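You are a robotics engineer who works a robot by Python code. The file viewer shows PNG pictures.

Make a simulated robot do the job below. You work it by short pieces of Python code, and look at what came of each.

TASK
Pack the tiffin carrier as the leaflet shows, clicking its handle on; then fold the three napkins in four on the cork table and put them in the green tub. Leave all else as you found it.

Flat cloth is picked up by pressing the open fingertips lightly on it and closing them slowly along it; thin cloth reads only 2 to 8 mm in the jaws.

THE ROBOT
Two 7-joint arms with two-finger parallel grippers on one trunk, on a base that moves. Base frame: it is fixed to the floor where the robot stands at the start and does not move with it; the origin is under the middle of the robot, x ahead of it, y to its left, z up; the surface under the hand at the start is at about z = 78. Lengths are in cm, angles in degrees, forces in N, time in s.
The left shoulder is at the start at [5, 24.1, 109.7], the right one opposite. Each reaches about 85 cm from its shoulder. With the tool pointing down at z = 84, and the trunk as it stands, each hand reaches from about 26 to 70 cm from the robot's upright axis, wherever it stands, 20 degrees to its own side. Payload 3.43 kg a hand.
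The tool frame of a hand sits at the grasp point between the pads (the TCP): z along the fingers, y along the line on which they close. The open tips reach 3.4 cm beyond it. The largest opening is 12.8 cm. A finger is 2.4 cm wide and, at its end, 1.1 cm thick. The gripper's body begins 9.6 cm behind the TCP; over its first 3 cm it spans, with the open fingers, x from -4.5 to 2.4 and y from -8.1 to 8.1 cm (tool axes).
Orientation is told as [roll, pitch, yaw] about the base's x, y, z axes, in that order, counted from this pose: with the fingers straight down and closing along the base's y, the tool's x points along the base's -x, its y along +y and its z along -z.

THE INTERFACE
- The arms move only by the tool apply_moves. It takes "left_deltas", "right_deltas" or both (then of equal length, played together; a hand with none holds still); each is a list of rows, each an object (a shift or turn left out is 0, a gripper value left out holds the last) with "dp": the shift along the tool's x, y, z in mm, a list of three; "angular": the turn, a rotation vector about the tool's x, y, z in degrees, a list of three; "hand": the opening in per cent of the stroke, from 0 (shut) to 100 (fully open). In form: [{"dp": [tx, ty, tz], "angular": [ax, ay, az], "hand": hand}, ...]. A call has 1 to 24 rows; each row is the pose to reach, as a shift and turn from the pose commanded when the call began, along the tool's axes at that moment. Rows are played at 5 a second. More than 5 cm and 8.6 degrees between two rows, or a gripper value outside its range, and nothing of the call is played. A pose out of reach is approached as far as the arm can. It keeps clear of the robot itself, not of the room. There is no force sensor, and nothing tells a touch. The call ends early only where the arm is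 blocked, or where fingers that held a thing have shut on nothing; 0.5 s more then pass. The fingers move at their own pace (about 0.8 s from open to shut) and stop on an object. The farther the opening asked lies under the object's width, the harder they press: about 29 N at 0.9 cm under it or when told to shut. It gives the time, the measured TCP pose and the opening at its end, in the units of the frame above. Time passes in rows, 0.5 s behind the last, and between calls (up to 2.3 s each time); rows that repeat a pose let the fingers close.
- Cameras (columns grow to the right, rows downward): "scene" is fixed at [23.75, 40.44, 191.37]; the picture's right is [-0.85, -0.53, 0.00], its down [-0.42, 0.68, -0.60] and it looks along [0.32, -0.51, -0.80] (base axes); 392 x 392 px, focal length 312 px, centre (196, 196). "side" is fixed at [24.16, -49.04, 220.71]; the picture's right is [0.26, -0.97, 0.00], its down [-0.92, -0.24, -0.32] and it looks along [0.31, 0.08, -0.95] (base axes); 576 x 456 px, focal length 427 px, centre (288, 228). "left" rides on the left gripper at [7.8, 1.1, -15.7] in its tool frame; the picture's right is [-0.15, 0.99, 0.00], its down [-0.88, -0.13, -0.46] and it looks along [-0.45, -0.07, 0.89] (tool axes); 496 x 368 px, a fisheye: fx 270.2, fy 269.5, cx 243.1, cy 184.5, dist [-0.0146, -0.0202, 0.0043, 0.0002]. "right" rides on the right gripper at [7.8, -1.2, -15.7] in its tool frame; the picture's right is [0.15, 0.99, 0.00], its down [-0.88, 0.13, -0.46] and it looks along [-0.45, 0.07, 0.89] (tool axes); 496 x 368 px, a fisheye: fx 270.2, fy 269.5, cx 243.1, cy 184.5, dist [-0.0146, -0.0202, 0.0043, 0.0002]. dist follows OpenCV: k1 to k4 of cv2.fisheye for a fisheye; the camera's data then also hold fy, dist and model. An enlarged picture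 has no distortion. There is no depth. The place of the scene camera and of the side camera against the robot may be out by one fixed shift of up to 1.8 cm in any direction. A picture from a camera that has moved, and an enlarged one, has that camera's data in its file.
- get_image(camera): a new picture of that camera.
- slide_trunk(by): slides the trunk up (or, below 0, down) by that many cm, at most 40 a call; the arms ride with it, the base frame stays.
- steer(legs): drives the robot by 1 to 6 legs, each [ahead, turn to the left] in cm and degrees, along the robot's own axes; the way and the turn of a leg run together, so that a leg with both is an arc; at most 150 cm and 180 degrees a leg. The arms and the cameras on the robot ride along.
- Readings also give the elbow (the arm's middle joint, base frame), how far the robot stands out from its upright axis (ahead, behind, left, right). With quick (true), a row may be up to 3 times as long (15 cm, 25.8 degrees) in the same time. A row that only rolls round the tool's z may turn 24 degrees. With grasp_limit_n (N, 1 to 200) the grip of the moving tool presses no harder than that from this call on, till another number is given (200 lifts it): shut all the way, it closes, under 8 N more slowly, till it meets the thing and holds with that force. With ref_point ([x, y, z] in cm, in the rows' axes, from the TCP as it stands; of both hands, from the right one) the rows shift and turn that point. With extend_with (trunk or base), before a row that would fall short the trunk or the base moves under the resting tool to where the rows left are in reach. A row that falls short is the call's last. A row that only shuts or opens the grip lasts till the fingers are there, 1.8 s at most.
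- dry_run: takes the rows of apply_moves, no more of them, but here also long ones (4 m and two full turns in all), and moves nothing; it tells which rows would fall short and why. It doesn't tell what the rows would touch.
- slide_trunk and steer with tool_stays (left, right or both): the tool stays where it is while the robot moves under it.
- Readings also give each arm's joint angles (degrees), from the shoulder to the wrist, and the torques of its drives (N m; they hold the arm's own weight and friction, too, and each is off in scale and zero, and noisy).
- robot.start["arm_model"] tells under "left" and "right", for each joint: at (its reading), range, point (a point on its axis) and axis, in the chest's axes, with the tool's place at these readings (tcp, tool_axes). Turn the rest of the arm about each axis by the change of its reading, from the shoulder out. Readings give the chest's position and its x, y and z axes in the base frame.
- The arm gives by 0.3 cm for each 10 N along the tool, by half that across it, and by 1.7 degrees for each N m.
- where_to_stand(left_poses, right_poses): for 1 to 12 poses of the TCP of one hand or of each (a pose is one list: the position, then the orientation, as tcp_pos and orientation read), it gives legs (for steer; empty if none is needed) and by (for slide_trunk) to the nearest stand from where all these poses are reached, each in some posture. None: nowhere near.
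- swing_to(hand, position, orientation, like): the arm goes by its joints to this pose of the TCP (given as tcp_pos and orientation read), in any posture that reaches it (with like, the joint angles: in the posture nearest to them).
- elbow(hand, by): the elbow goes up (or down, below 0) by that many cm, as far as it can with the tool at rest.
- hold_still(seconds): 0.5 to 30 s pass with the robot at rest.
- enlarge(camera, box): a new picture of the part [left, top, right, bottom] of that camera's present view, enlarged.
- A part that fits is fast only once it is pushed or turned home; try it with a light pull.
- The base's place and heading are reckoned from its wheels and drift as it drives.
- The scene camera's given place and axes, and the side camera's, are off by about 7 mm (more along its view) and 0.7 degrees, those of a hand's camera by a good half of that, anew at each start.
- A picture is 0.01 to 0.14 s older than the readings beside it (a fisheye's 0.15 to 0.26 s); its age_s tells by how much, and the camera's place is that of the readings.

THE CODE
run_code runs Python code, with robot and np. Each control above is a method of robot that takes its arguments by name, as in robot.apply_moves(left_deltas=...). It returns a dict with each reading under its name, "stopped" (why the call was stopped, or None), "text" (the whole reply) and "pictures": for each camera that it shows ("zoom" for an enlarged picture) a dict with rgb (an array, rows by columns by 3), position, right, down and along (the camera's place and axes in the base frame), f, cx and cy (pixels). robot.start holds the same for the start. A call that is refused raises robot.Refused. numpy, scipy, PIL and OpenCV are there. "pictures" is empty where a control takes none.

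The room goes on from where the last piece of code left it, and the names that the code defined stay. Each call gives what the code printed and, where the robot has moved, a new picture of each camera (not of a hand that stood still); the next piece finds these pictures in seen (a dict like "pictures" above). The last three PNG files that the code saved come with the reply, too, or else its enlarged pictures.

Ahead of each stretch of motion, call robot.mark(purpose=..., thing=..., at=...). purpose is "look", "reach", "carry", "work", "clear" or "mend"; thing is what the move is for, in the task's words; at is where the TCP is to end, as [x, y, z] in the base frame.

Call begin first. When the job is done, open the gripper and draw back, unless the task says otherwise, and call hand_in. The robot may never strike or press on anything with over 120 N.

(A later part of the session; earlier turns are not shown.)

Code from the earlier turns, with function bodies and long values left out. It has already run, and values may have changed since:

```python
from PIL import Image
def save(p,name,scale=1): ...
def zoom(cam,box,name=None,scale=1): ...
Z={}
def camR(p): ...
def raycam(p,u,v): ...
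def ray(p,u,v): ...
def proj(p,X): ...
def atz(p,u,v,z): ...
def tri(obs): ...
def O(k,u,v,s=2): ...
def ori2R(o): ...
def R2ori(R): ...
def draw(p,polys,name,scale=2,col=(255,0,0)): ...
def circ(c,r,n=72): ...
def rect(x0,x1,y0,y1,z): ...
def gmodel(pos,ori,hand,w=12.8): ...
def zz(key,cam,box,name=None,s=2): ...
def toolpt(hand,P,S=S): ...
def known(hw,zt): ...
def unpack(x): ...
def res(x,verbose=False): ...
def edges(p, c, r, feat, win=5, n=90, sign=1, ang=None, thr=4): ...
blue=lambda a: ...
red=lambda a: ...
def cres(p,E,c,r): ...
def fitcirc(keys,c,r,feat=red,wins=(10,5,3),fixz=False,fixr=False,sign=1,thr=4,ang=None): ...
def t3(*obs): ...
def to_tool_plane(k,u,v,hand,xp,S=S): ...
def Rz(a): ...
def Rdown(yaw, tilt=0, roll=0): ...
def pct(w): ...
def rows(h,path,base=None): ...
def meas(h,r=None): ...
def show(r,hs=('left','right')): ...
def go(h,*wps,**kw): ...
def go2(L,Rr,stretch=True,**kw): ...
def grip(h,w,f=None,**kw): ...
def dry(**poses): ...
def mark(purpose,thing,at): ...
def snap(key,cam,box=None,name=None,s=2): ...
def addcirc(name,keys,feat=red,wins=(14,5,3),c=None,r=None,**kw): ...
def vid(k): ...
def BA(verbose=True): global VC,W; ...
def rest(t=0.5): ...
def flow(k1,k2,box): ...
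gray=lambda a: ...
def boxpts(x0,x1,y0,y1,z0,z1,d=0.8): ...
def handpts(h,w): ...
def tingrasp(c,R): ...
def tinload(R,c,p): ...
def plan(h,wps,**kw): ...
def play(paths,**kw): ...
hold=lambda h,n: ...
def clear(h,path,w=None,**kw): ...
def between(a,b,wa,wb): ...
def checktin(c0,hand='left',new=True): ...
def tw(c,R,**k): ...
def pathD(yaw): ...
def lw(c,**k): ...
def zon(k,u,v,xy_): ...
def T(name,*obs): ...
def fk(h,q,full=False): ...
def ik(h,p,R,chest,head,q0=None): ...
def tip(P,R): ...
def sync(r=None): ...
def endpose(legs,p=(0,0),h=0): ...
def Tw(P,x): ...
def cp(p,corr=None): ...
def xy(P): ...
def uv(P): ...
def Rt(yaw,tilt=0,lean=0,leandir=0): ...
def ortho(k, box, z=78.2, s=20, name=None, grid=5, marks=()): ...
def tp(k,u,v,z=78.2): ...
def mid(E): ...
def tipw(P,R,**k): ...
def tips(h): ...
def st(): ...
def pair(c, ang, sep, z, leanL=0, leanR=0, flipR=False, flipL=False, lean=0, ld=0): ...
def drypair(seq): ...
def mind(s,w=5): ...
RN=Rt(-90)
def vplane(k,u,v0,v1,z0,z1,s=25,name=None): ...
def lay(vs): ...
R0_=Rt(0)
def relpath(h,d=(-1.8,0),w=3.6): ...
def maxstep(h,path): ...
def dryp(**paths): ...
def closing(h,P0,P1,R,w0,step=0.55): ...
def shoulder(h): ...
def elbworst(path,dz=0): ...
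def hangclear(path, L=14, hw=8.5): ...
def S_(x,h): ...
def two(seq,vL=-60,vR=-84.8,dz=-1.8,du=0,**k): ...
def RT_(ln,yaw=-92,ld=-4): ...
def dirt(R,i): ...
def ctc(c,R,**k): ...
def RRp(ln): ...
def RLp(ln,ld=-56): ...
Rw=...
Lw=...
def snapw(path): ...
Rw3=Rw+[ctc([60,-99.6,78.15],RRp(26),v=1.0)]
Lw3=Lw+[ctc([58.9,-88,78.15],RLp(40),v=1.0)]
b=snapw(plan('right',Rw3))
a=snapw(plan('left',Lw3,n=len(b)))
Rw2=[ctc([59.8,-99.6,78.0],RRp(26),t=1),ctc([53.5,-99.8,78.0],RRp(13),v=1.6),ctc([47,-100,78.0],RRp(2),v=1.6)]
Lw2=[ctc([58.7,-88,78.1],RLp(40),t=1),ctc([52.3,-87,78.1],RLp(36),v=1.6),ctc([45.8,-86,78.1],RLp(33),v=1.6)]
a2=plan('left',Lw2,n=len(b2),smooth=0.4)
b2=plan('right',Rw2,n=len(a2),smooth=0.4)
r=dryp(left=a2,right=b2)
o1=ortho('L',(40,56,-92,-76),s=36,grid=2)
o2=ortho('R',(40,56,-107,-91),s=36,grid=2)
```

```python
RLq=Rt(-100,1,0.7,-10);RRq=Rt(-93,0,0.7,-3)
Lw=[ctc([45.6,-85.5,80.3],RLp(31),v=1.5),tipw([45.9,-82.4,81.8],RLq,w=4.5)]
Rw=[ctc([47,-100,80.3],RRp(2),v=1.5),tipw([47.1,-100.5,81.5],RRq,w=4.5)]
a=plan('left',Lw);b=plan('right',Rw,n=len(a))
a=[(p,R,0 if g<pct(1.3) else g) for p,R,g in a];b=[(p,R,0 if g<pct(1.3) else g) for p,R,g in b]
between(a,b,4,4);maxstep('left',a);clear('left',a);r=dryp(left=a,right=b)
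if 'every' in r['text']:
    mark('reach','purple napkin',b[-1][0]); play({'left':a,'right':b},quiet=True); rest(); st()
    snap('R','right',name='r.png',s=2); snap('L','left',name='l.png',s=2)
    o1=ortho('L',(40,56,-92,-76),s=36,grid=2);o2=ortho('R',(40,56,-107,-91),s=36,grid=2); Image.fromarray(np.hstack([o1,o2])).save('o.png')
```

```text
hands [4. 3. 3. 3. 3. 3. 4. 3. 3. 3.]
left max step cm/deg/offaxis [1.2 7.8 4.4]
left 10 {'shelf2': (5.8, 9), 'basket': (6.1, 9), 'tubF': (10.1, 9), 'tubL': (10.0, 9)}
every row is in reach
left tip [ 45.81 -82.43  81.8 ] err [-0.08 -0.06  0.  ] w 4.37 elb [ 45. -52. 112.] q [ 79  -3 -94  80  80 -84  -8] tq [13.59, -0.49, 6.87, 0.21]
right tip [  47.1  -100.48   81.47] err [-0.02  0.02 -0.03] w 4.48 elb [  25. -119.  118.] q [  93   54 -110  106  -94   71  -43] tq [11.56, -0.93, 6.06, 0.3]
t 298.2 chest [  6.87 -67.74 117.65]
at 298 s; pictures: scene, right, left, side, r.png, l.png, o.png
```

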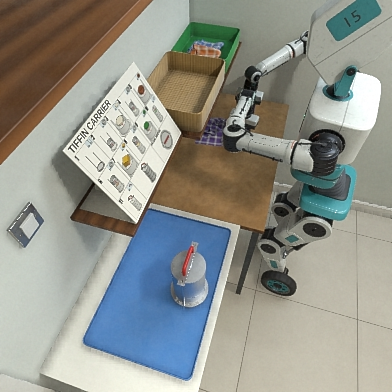

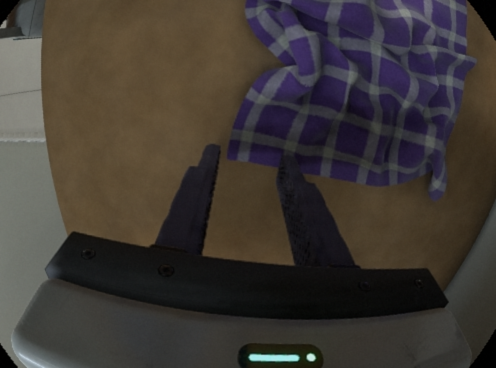

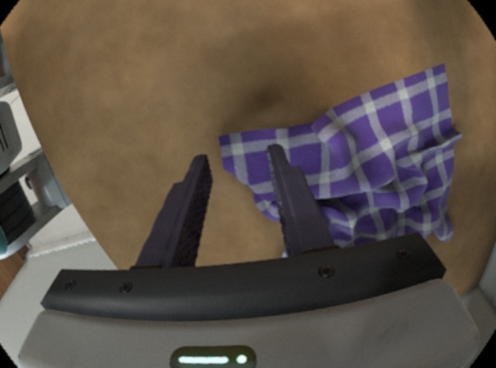

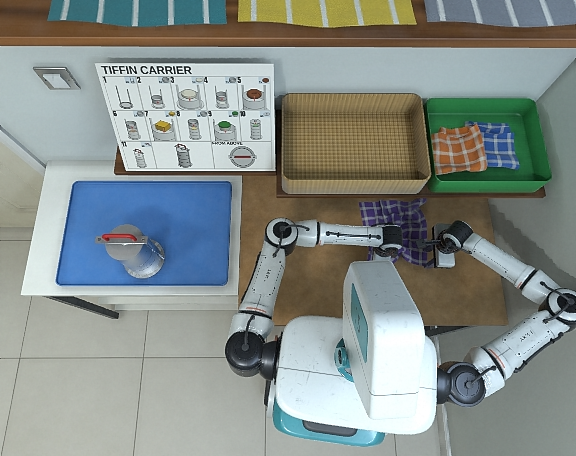

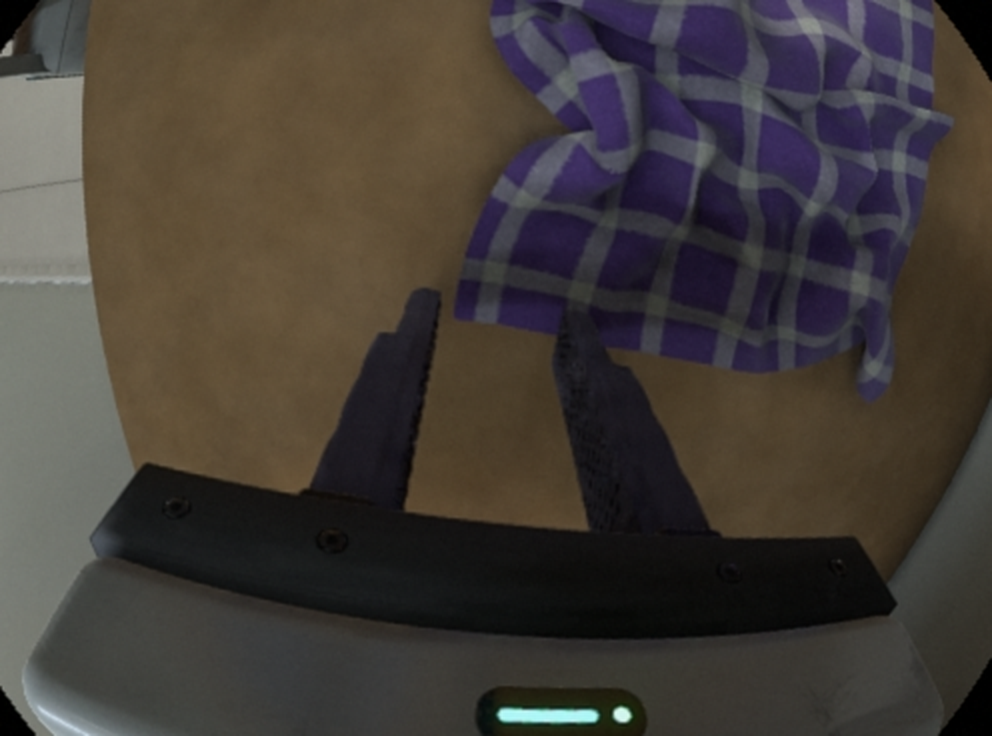

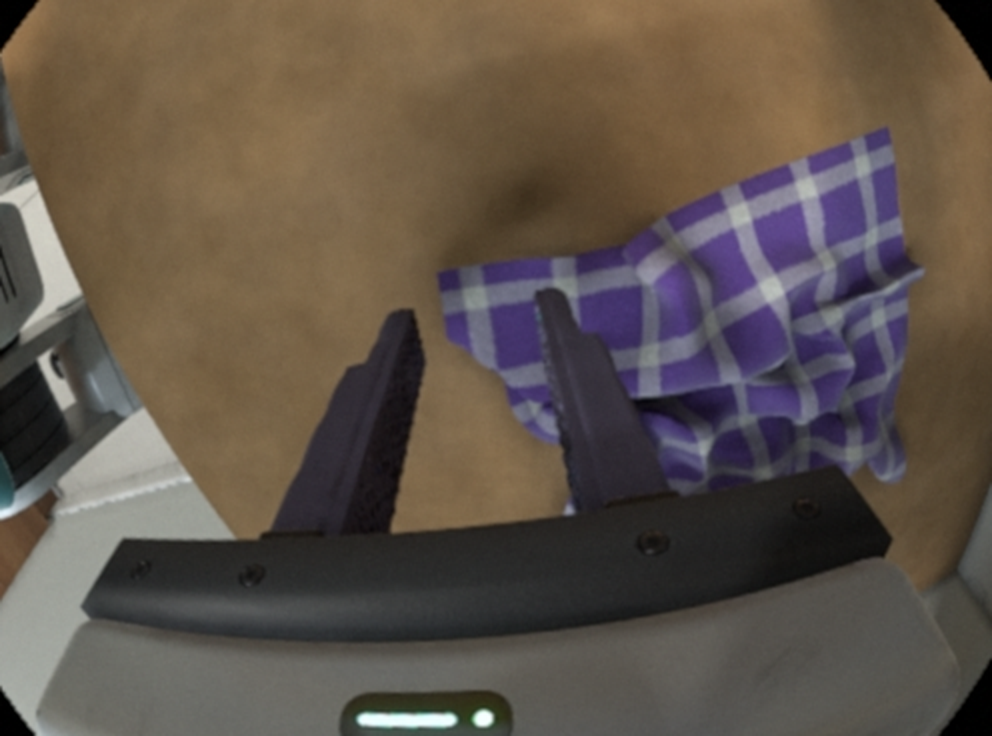

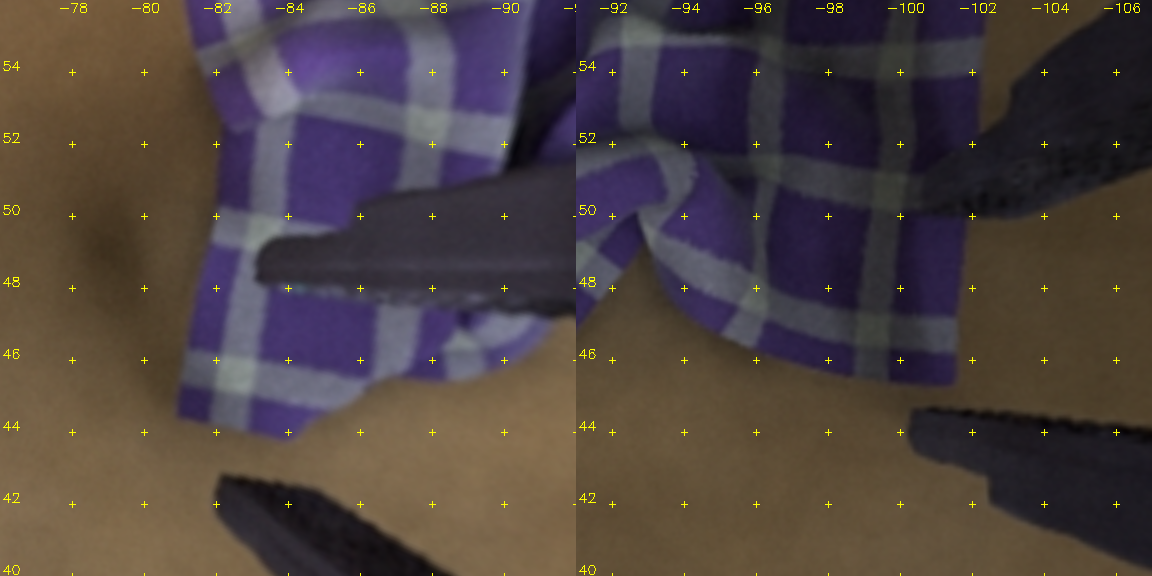

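```python
PL=[45.98,-82.25,78.02];PR=[47.15,-100.55,77.96]
Lw=[tipw([45.98,-82.25,79.3],RLq,v=1.5),tipw(PL,RLq,v=0.8)];Rw=[tipw([47.15,-100.55,79.3],RRq,v=1.5),tipw(PR,RRq,v=0.8)]
n=max(len(plan('left',Lw)),len(plan('right',Rw)));a=plan('left',Lw,n=n);b=plan('right',Rw,n=n)
ca=closing('left',PL,PL,RLq,4.45);cb=closing('right',PR,PR,RRq,4.45)
play({'left':a+[a[-1]]+ca,'right':b+[b[-1]]+cb},quiet=True,grasp_limit_n=15); rest(); st()
snap('R','right',[170,70,330,210],s=1); snap('L','left',[160,70,320,210],s=1)
Image.fromarray(np.hstack([Z['L']['rgb'],Z['R']['rgb']])).save('o.png')
```

```text
left tip [ 46.03 -82.26  78.19] err [0.03 0.   0.17] w 0.23 elb [ 44. -52. 110.] q [ 77  -3 -97  78  77 -80  -9] tq [10.97, -0.96, 5.37, 0.37]
right tip [  47.29 -100.55   78.13] err [0.1  0.03 0.17] w 0.8 elb [  25. -118.  116.] q [  88   53 -111  103  -97   67  -43] tq [10.48, -0.13, 4.4, 0.31]
t 305.4 chest [  6.84 -67.72 117.69]
at 305 s; pictures: scene, right, left, side, o.png
```

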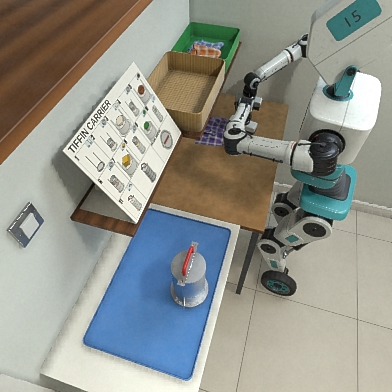

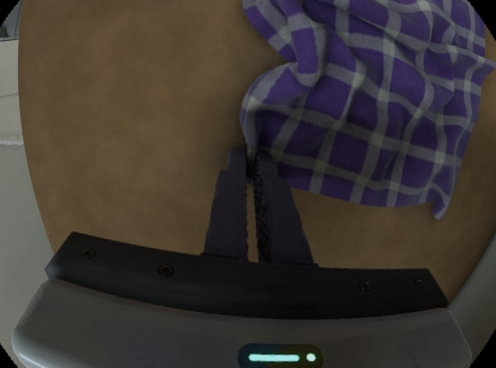

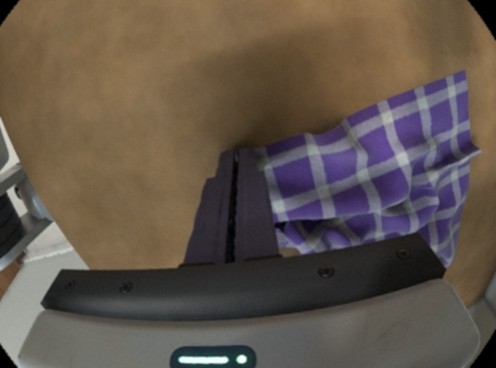

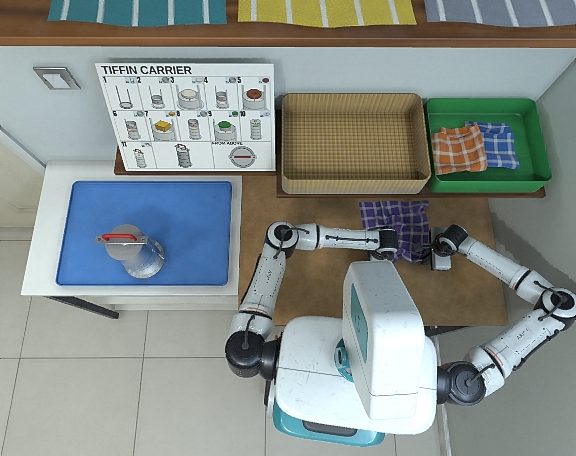

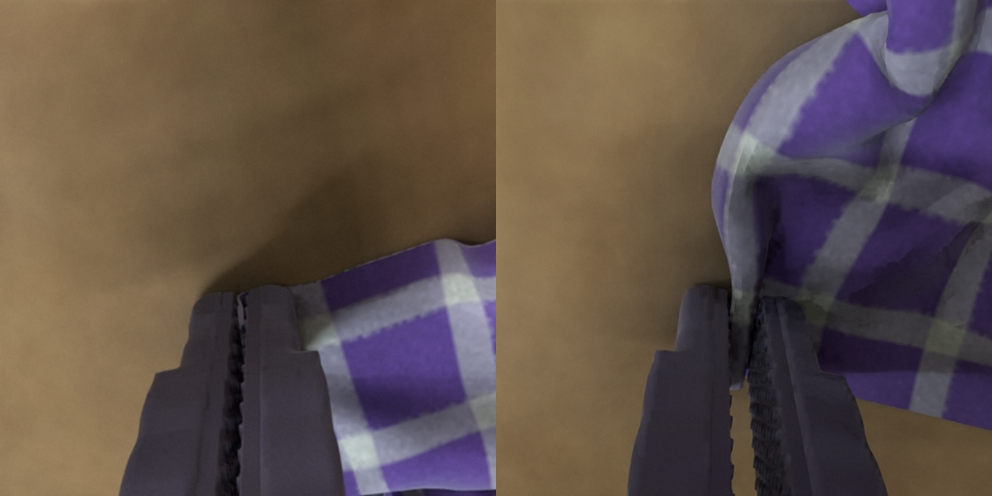

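```python
b=[(tipw([47.2,-100.55,78.15],RRq)['p'],RRq,0)]*2
play({'right':b},quiet=True,grasp_limit_n=29); st()
snap('R','right',[170,70,330,210],name='r.png',s=1);
```

```text
left tip [ 46.03 -82.26  78.19] err [0.03 0.   0.17] w 0.23 elb [ 44. -52. 110.] q [ 77  -3 -97  78  77 -80  -9] tq [11.5, -1.32, 5.34, 0.5]
right tip [  47.2  -100.57   78.15] err [-0.01 -0.03  0.  ] w 0.8 elb [  25. -118.  116.] q [  88   53 -111  103  -97   68  -43] tq [11.84, 0.34, 5.87, -0.19]
t 305.9 chest [  6.85 -67.73 117.69]
at 306 s; pictures: scene, side, r.png
```

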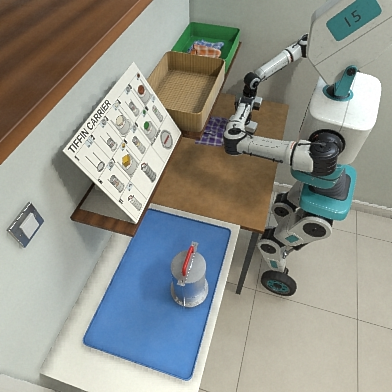

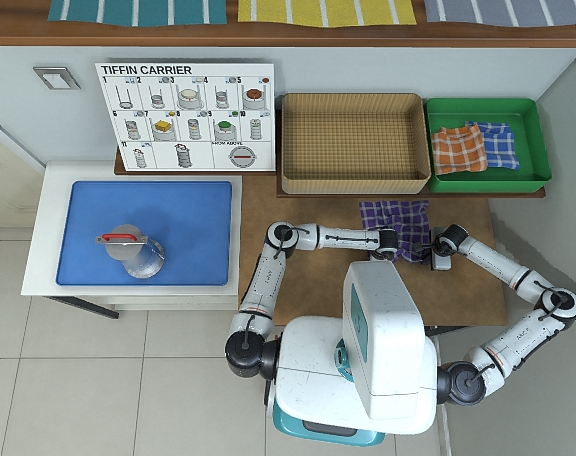

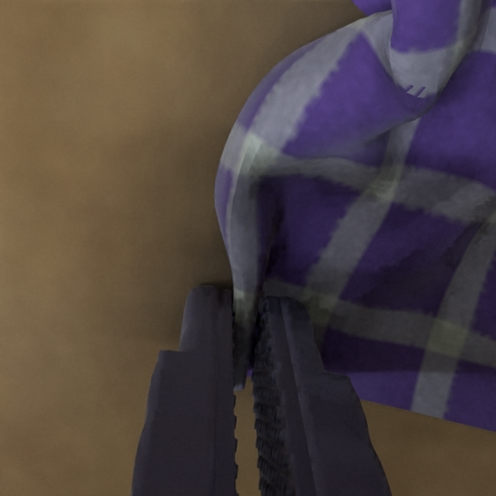

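```python
R8=Rt(-90,0,8,0)
Lw=[tipw([46,-80.5,83],Rt(-98,1),v=2.3),tipw([46.5,-70.5,95],Rt(-93,0,3,0),v=3.3),tipw([49,-60.4,106],R8,v=3.3)]
Rw=[tipw([47.2,-99,83],Rt(-92),v=2.3),tipw([47,-92.5,95],Rt(-90,0,3,0),v=3.3),tipw([49,-84.3,106],R8,v=3.3)]
a=plan('left',Lw,ease=(2,3));b=plan('right',Rw,n=len(a),ease=(2,3));a=plan('left',Lw,n=len(b),ease=(2,3))
clear('left',a);clear('right',b);between(a,b,0,0);elbworst(b)
print('sep',[round(float(np.linalg.norm(p[0]+3.4*p[1][:,2]-q[0]-3.4*q[1][:,2])),1) for p,q in zip(a,b)])
r=dryp(left=a,right=b)
if 'every' in r['text']:
    mark('work','purple napkin',b[-1][0]); play({'left':a,'right':b},quiet=True); rest(1.0); st()
    snap('R','right',name='r.png',s=2); snap('sc','scene',[185,85,285,185],name='sc.png',s=2); snap('sd','side',[285,200,425,290],name='sd.png',s=2); snap('L','left');
```

```text
left 15 {'shelf2': (4.5, 8), 'basket': (3.8, 14), 'tubF': (10.8, 1), 'tubL': (10.6, 1)}
right 15 {'shelf2': (4.0, 5), 'basket': (3.8, 14), 'tubF': (4.7, 9), 'tubL': (4.8, 10)}
hands [4. 4. 4. 4. 5. 6. 6. 6. 7. 7. 8. 8. 8. 9. 9.]
reach/elbow worst v [(41, -119), (41, -119), (40, -119), (39, -119), (39, -118), (38, -118), (38, -118), (37, -117), (37, -116), (38, -115), (38, -114), (39, -113), (40, -112), (40, -111), (40, -111)]
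sep [18.4, 18.5, 18.6, 19.0, 19.7, 20.3, 21.0, 21.6, 22.1, 22.5, 22.9, 23.3, 23.6, 23.8, 23.9]
every row is in reach
left tip [ 48.99 -60.4  105.97] err [-0.02 -0.   -0.03] w 0.23 elb [ 42. -31. 125.] q [ 106   36  -80  112  102 -102   -4] tq [11.42, 0.25, 6.53, -2.5]
right tip [ 49.01 -84.33 105.98] err [ 0.02 -0.03 -0.02] w 0.8 elb [  31. -111.  129.] q [116  33 -93 105 -73  91 -26] tq [12.39, -0.23, 5.94, -2.15]
t 310.3 chest [  6.87 -67.74 117.64]
at 311 s; pictures: scene, right, left, side, r.png, sc.png, sd.png
```

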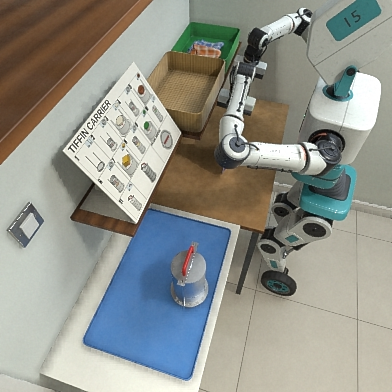

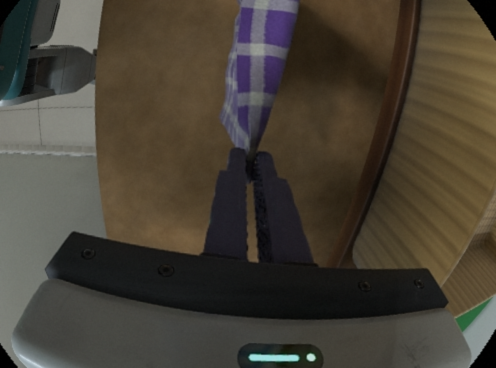

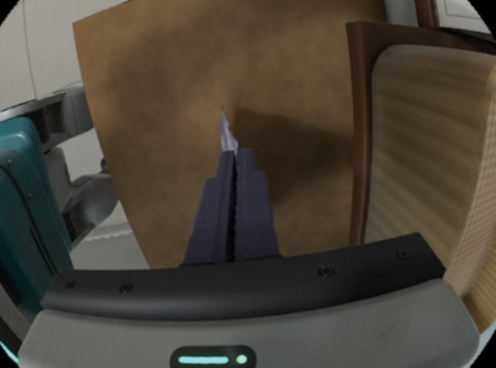

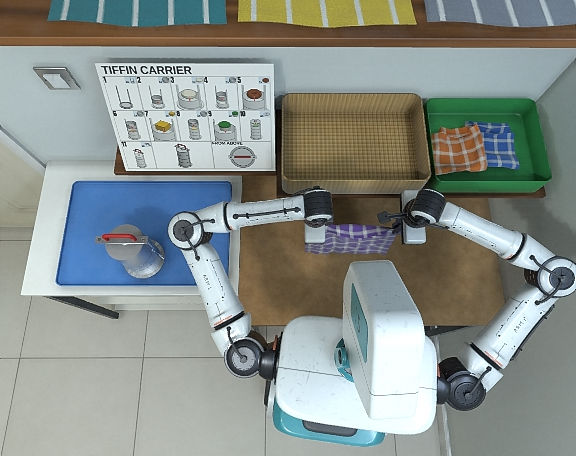

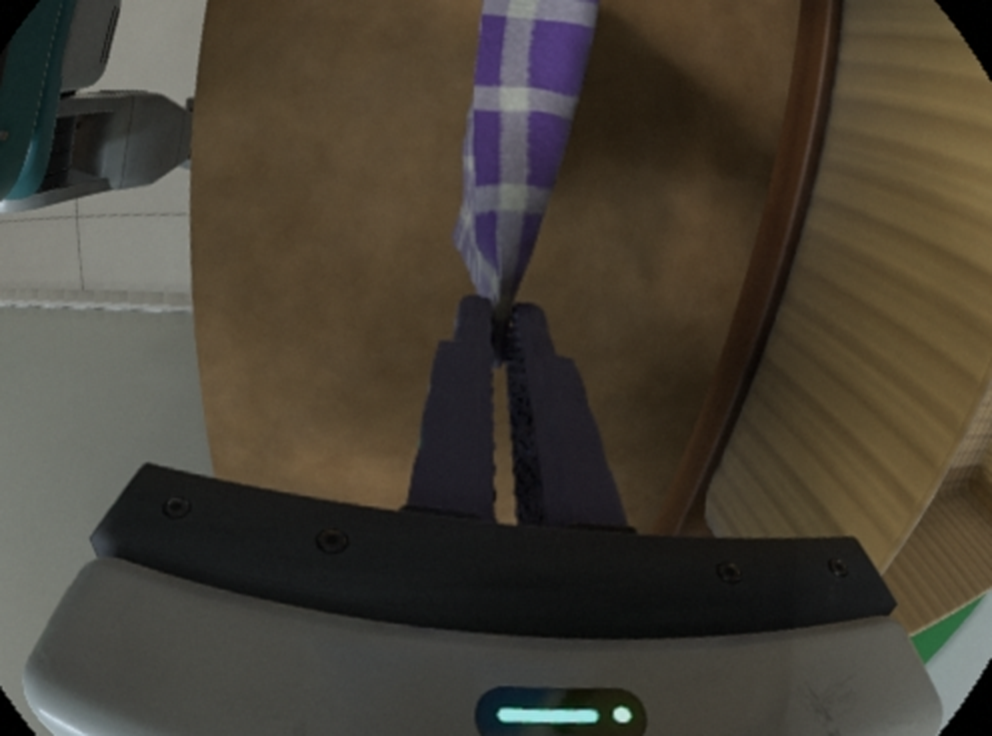

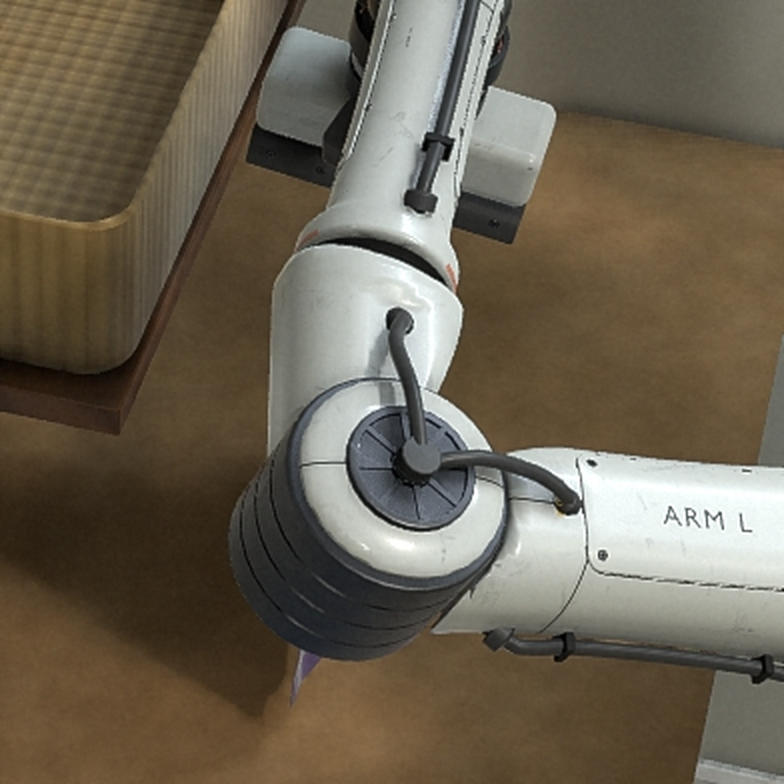

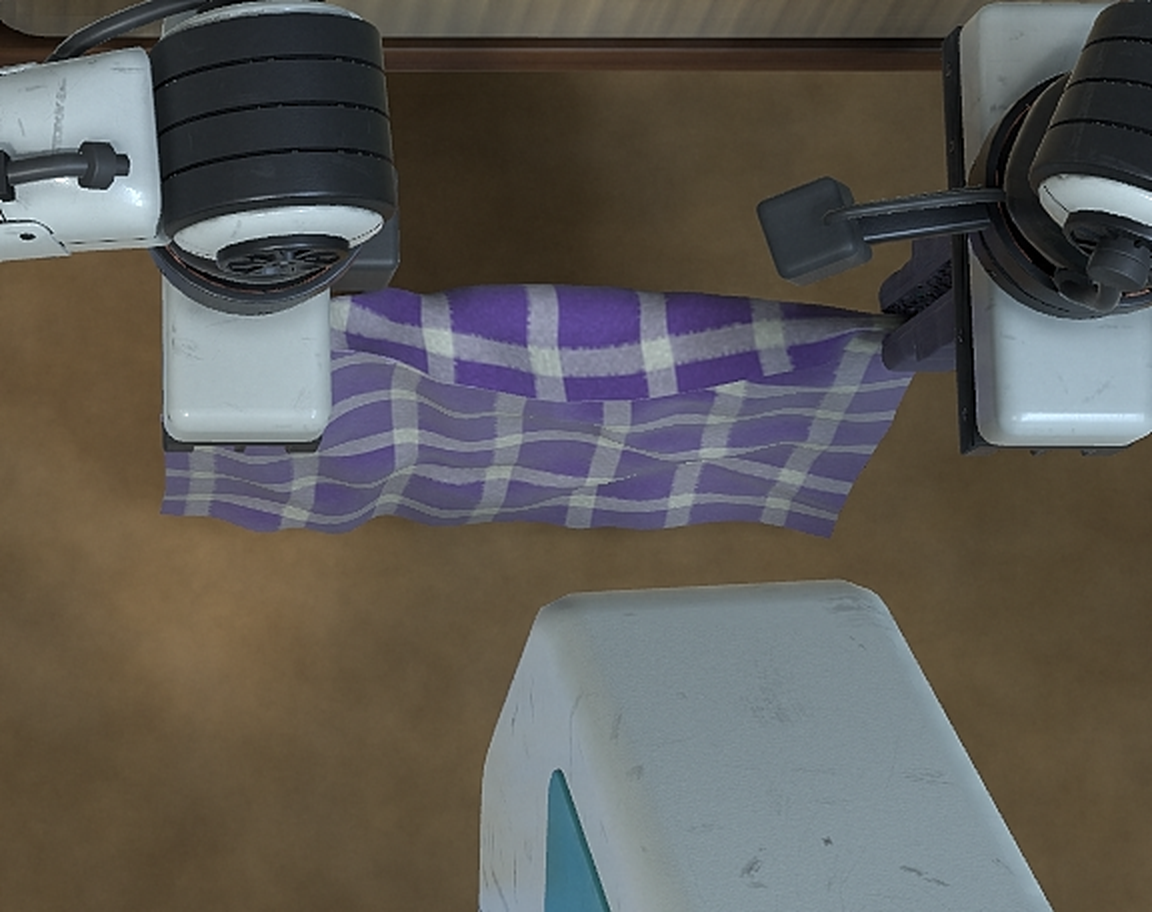

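```python
o=t3(('sd',161,514),('sc',291,707)); print(uv(o[0]),o[1]); print(tp('sd',832,537,82.5),tp('sd',200,514,82.5),tp('sd',775,524,82.5))
RNb=Rt(-90,0,4,180)
a,b=two([(50.2,103.6,R8,1.6),(48.5,101.3,R8,1.6),(44,97.8,Rt(-90,0,5,0),2.2),(31.3,88.6,RNb,2.4)],vL=-60,vR=-84.6,dz=0)
clear('left',a);clear('right',b);elbworst(b);r=dryp(left=a,right=b)
```

```text
[ 49.23 -59.66  81.3 ] [0.01 0.01]
[ 48.   -86.53  82.5 ] [ 48.9  -61.18  82.5 ] [ 48.53 -84.27  82.5 ]
left 14 {'shelf2': (6.4, 1), 'basket': (2.9, 1)}
right 14 {'shelf2': (6.4, 1), 'basket': (2.9, 1), 'tubF': (6.0, 1), 'tubL': (5.8, 1)}
reach/elbow worst v [(40, -111), (40, -111), (40, -111), (38, -112), (37, -112), (35, -113), (34, -113), (32, -114), (31, -114), (30, -114), (28, -115), (27, -115), (26, -115), (26, -115)]
every row is in reach
at 311 s; pictures: scene, side
```

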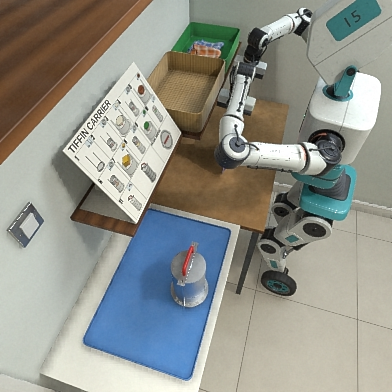

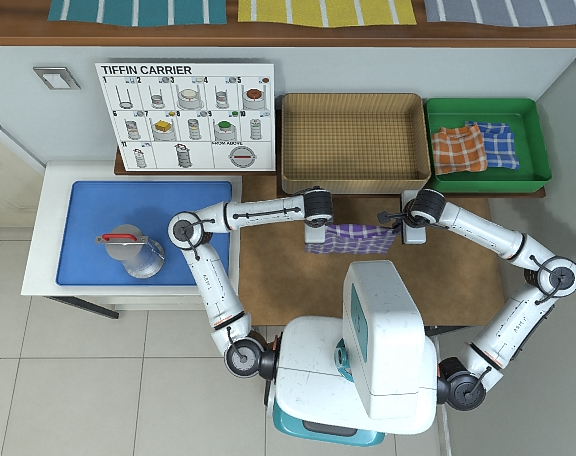

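```python
a,b=two([(50.0,104.5,R8,1.4),(48.5,102.3,R8,1.6),(44,98.8,Rt(-90,0,5,0),2.2),(31.3,89.2,RNb,2.4)],vL=-60,vR=-84.5,dz=0)
r=dryp(left=a,right=b)
if 'every' in r['text']:
    mark('work','purple napkin',b[-1][0]); play({'left':a,'right':b},quiet=True); rest(); st()
    snap('R','right',name='r.png',s=2); snap('L','left'); snap('sd','side',[285,215,425,325],s=2)
    ortho('sd',(28,56,-90,-54),s=24,name='o.png'); ortho('R',(28,56,-90,-54),s=24,name='o2.png')
```

```text
every row is in reach
left tip [ 31.3  -59.97  89.17] err [-0.02  0.03 -0.03] w 0.23 elb [ 43. -32. 116.] q [ 87  36 -92 142  89 -88  23] tq [9.53, 0.85, 5.19, -0.7]
right tip [ 31.28 -84.51  89.18] err [-0.02 -0.01 -0.02] w 0.8 elb [  31. -114.  122.] q [ 101   40 -105  138  -86   79   -2] tq [9.76, -0.54, 4.8, -0.53]
t 314.7 chest [  6.86 -67.75 117.7 ]
at 315 s; pictures: scene, right, left, side, r.png, o.png, o2.png
```

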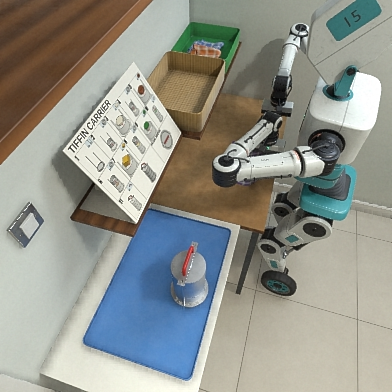

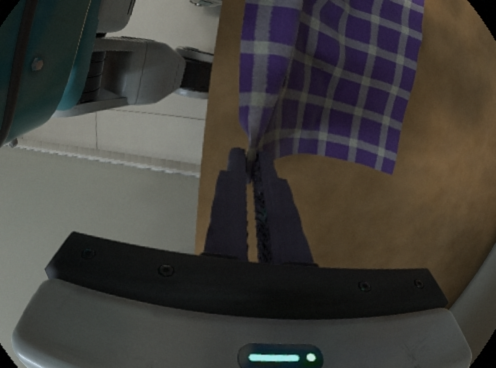

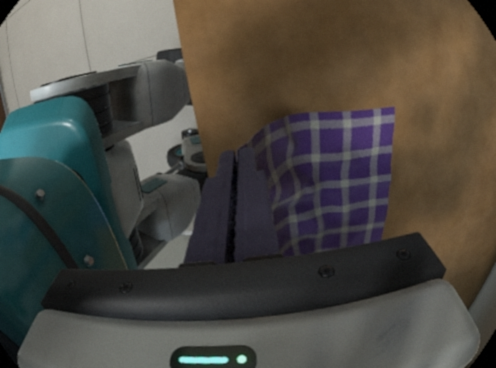

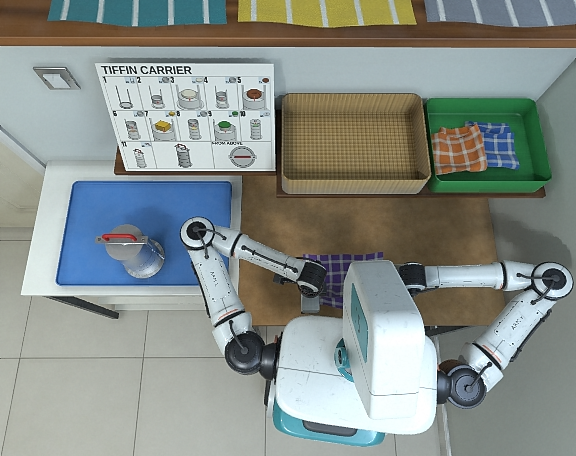

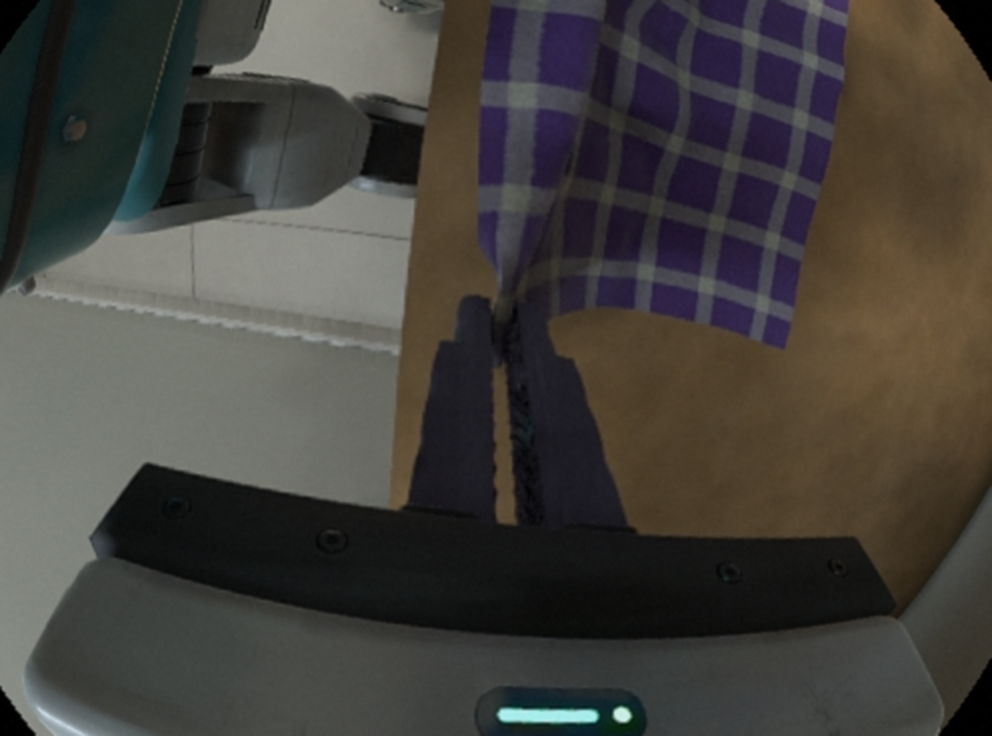

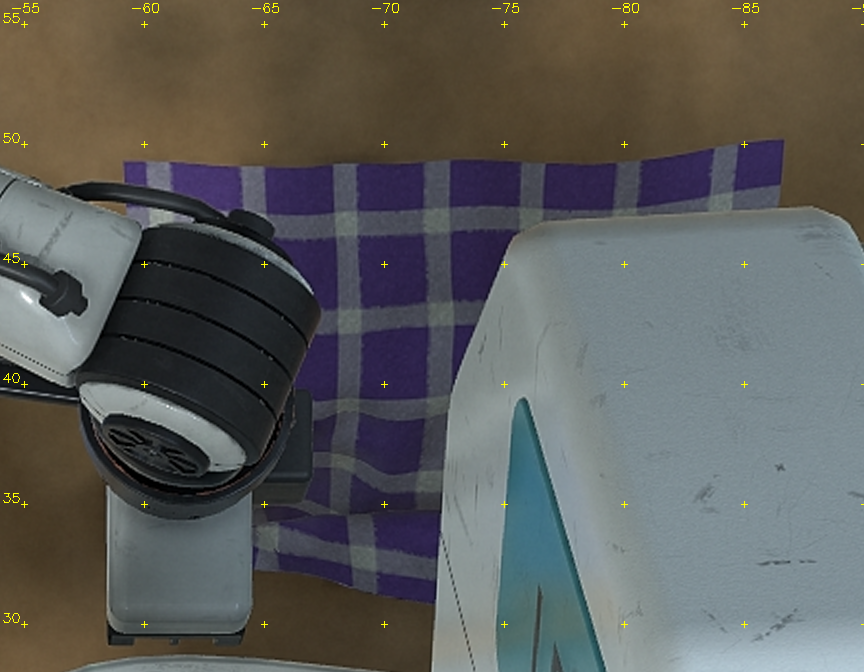

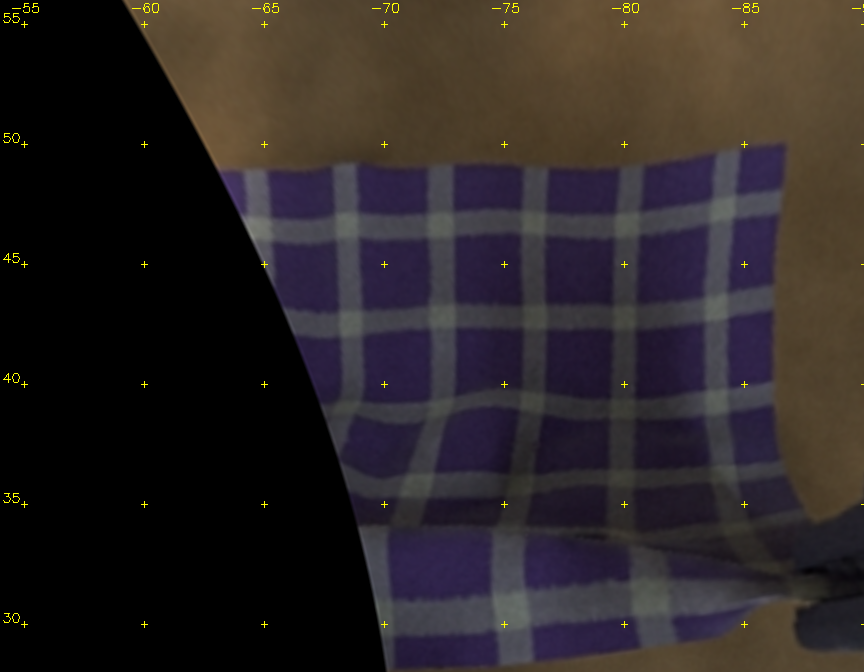

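```python
Rb5=Rt(-90,0,5,180)
Lw=[tipw([38.5,-60.1,87.6],Rb5,v=2.4),tipw([43.7,-60.2,84.0],Rb5,v=2),tipw([46.8,-60.3,80.0],Rb5,v=1.8)]
Rw=[tipw([39,-84.6,87.6],Rb5,v=2.4),tipw([44.3,-84.7,84.0],Rb5,v=2),tipw([47.5,-84.85,80.0],Rb5,v=1.8)]
a=plan('left',Lw);b=plan('right',Rw,n=len(a));a=plan('left',Lw,n=len(b));clear('left',a);clear('right',b);r=dryp(left=a,right=b)
if 'every' in r['text']:
    mark('work','purple napkin',b[-1][0]); play({'left':a,'right':b},quiet=True); rest(); st()
    snap('R','right',name='r.png',s=2); snap('L','left'); snap('sd','side',[285,215,425,325],s=2)
    ortho('sd',(28,56,-90,-54),s=24,name='o.png'); o1=ortho('L',(28,56,-72,-54),s=24);o2=ortho('R',(28,56,-90,-72),s=24); Image.fromarray(np.hstack([o1,o2])).save('o2.png')
```

```text
left 11 {'shelf2': (2.4, 10), 'basket': (3.1, 10)}
right 11 {'shelf2': (1.7, 10), 'basket': (2.5, 10), 'tubF': (5.3, 10), 'tubL': (5.2, 10)}
every row is in reach
left tip [ 46.76 -60.32  79.97] err [-0.04 -0.03 -0.03] w 0.23 elb [ 43. -32. 112.] q [ 79  36 -97 108  82 -81  -9] tq [12.57, 1.12, 6.67, 0.25]
right tip [ 47.52 -84.84  79.98] err [ 0.    0.02 -0.02] w 0.8 elb [  35. -109.  117.] q [  89   28 -108   98  -89   74  -29] tq [13.87, -0.41, 5.86, 0.58]
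t 317.8 chest [  6.87 -67.74 117.81]
at 318 s; pictures: scene, right, left, side, r.png, o.png, o2.png
```

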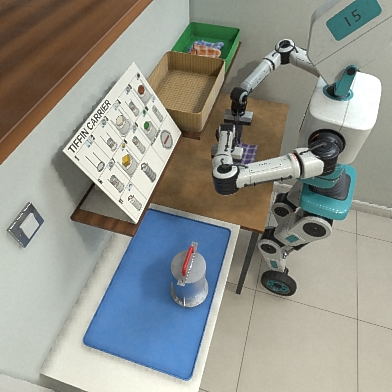

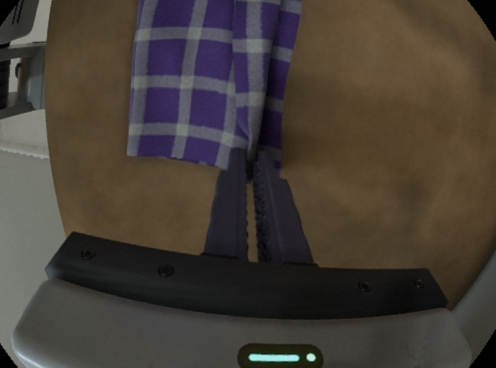

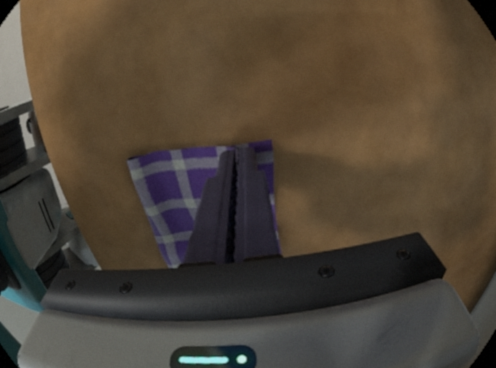

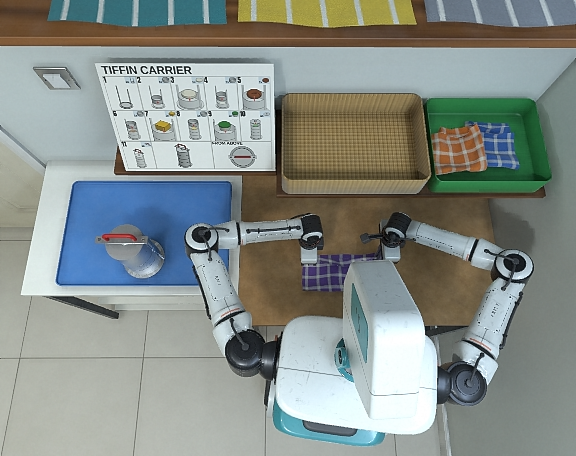

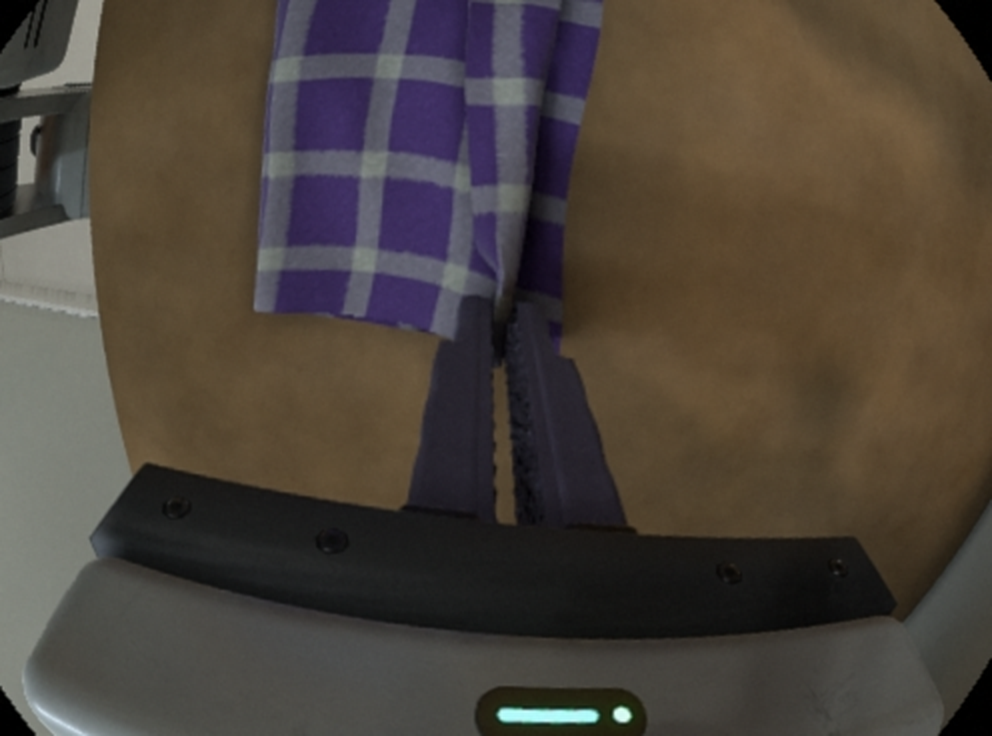

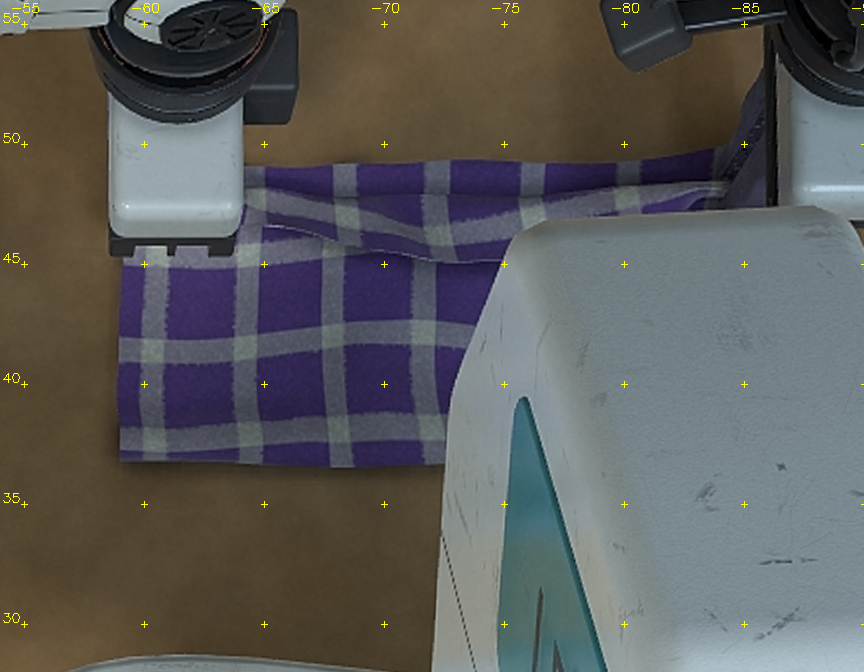

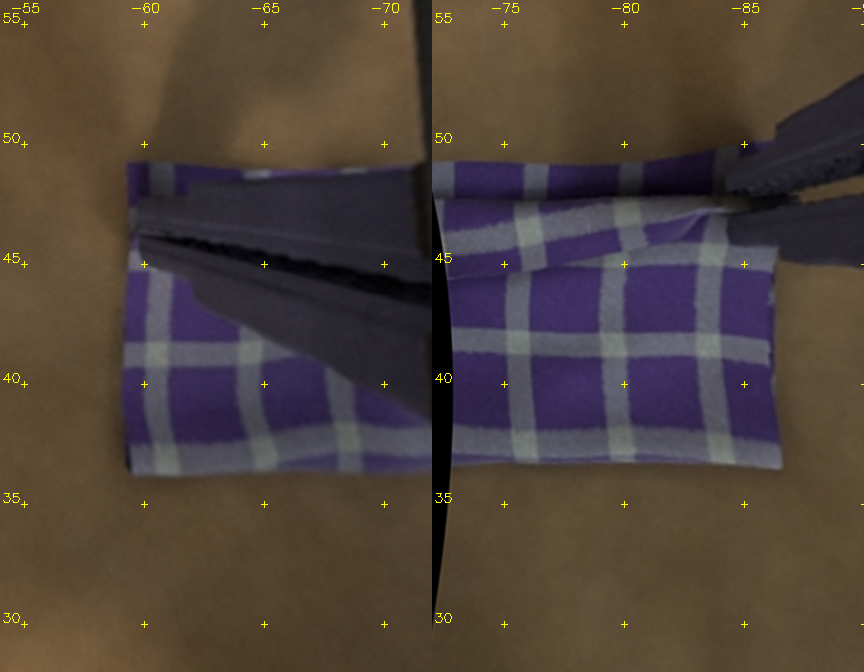

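```python
def Rf_(f): return Rt(-90,0,5-5*f,180)
a0=[(tipw([46.8+2.1*f,-60.3,80+0.3*f],Rf_(f))['p'],Rf_(f),pct(4.6)) for f in(0.3,0.7,1.0)]
b0=[(tipw([47.5+2.0*f,-84.85,80+0.3*f],Rf_(f))['p'],Rf_(f),pct(5.0)) for f in(0.3,0.7,1.0)]
Lw=[tipw([50.2,-60.2,84.5],Rt(-90,0,3,0),v=2.2),tipw([47,-52,87],Rt(-90,0,2,0)),tipw([44,-42,88],RN)]
Rw=[tipw([50.8,-84.85,84.5],Rt(-88,0,4,0),v=2.2),tipw([46.5,-84.6,85.5],Rt(-45,0,2,0)),tipw([43.2,-84.3,82.5],R0_,v=3)]
a=a0+plan('left',Lw,start=a0[-1],ease=(0.3,2)); b=b0+plan('right',Rw,start=b0[-1],ease=(0.3,2))
maxstep('left',a);maxstep('right',b);between(a,b,5,5);clear('left',a);clear('right',b);r=dryp(left=a,right=b)
```

```text
left max step cm/deg/offaxis [4.2 2.  2. ]
right max step cm/deg/offaxis [1.8 7.5 2. ]
hands [ 9.  9.  9.  9. 10. 12. 16. 21. 25. 29. 31. 31. 31. 31. 31. 31. 31. 31.]
left 11 {'shelf1': (11.2, 6), 'shelf2': (2.5, 1), 'basket': (2.9, 3)}
right 18 {'shelf2': (1.9, 1), 'basket': (2.5, 3), 'tubF': (5.4, 0), 'tubL': (5.3, 0)}
every row is in reach
at 318 s; pictures: scene, side
```

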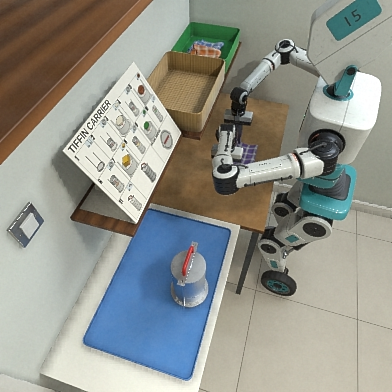

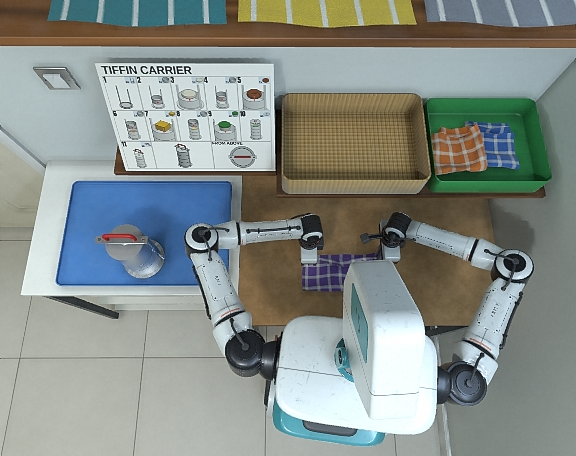

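```python
mark('clear','purple napkin',b[-1][0]); play({'left':a,'right':b},quiet=True,grasp_limit_n=30); rest(); st()
snap('R','right',name='r.png',s=2); snap('sd','side',[285,215,425,325],s=2)
ortho('sd',(30,56,-92,-54),s=24,name='o.png'); ortho('R',(30,56,-92,-54),s=24,name='o2.png');
```

```text
left tip [ 44.01 -42.01  87.94] err [-0.   -0.01 -0.06] w 4.6 elb [ 28. -16. 117.] q [ 89  76 -95 131  86 -85 -28] tq [7.41, 0.62, 6.08, -0.65]
right tip [ 43.24 -84.3   82.49] err [ 0.05  0.   -0.01] w 4.98 elb [  33. -111.  119.] q [  94   33 -111  114  -94   72 -107] tq [12.22, -1.09, 5.62, 0.44]
t 322.4 chest [  6.87 -67.74 117.75]
at 322 s; pictures: scene, right, left, side, r.png, o.png, o2.png
```

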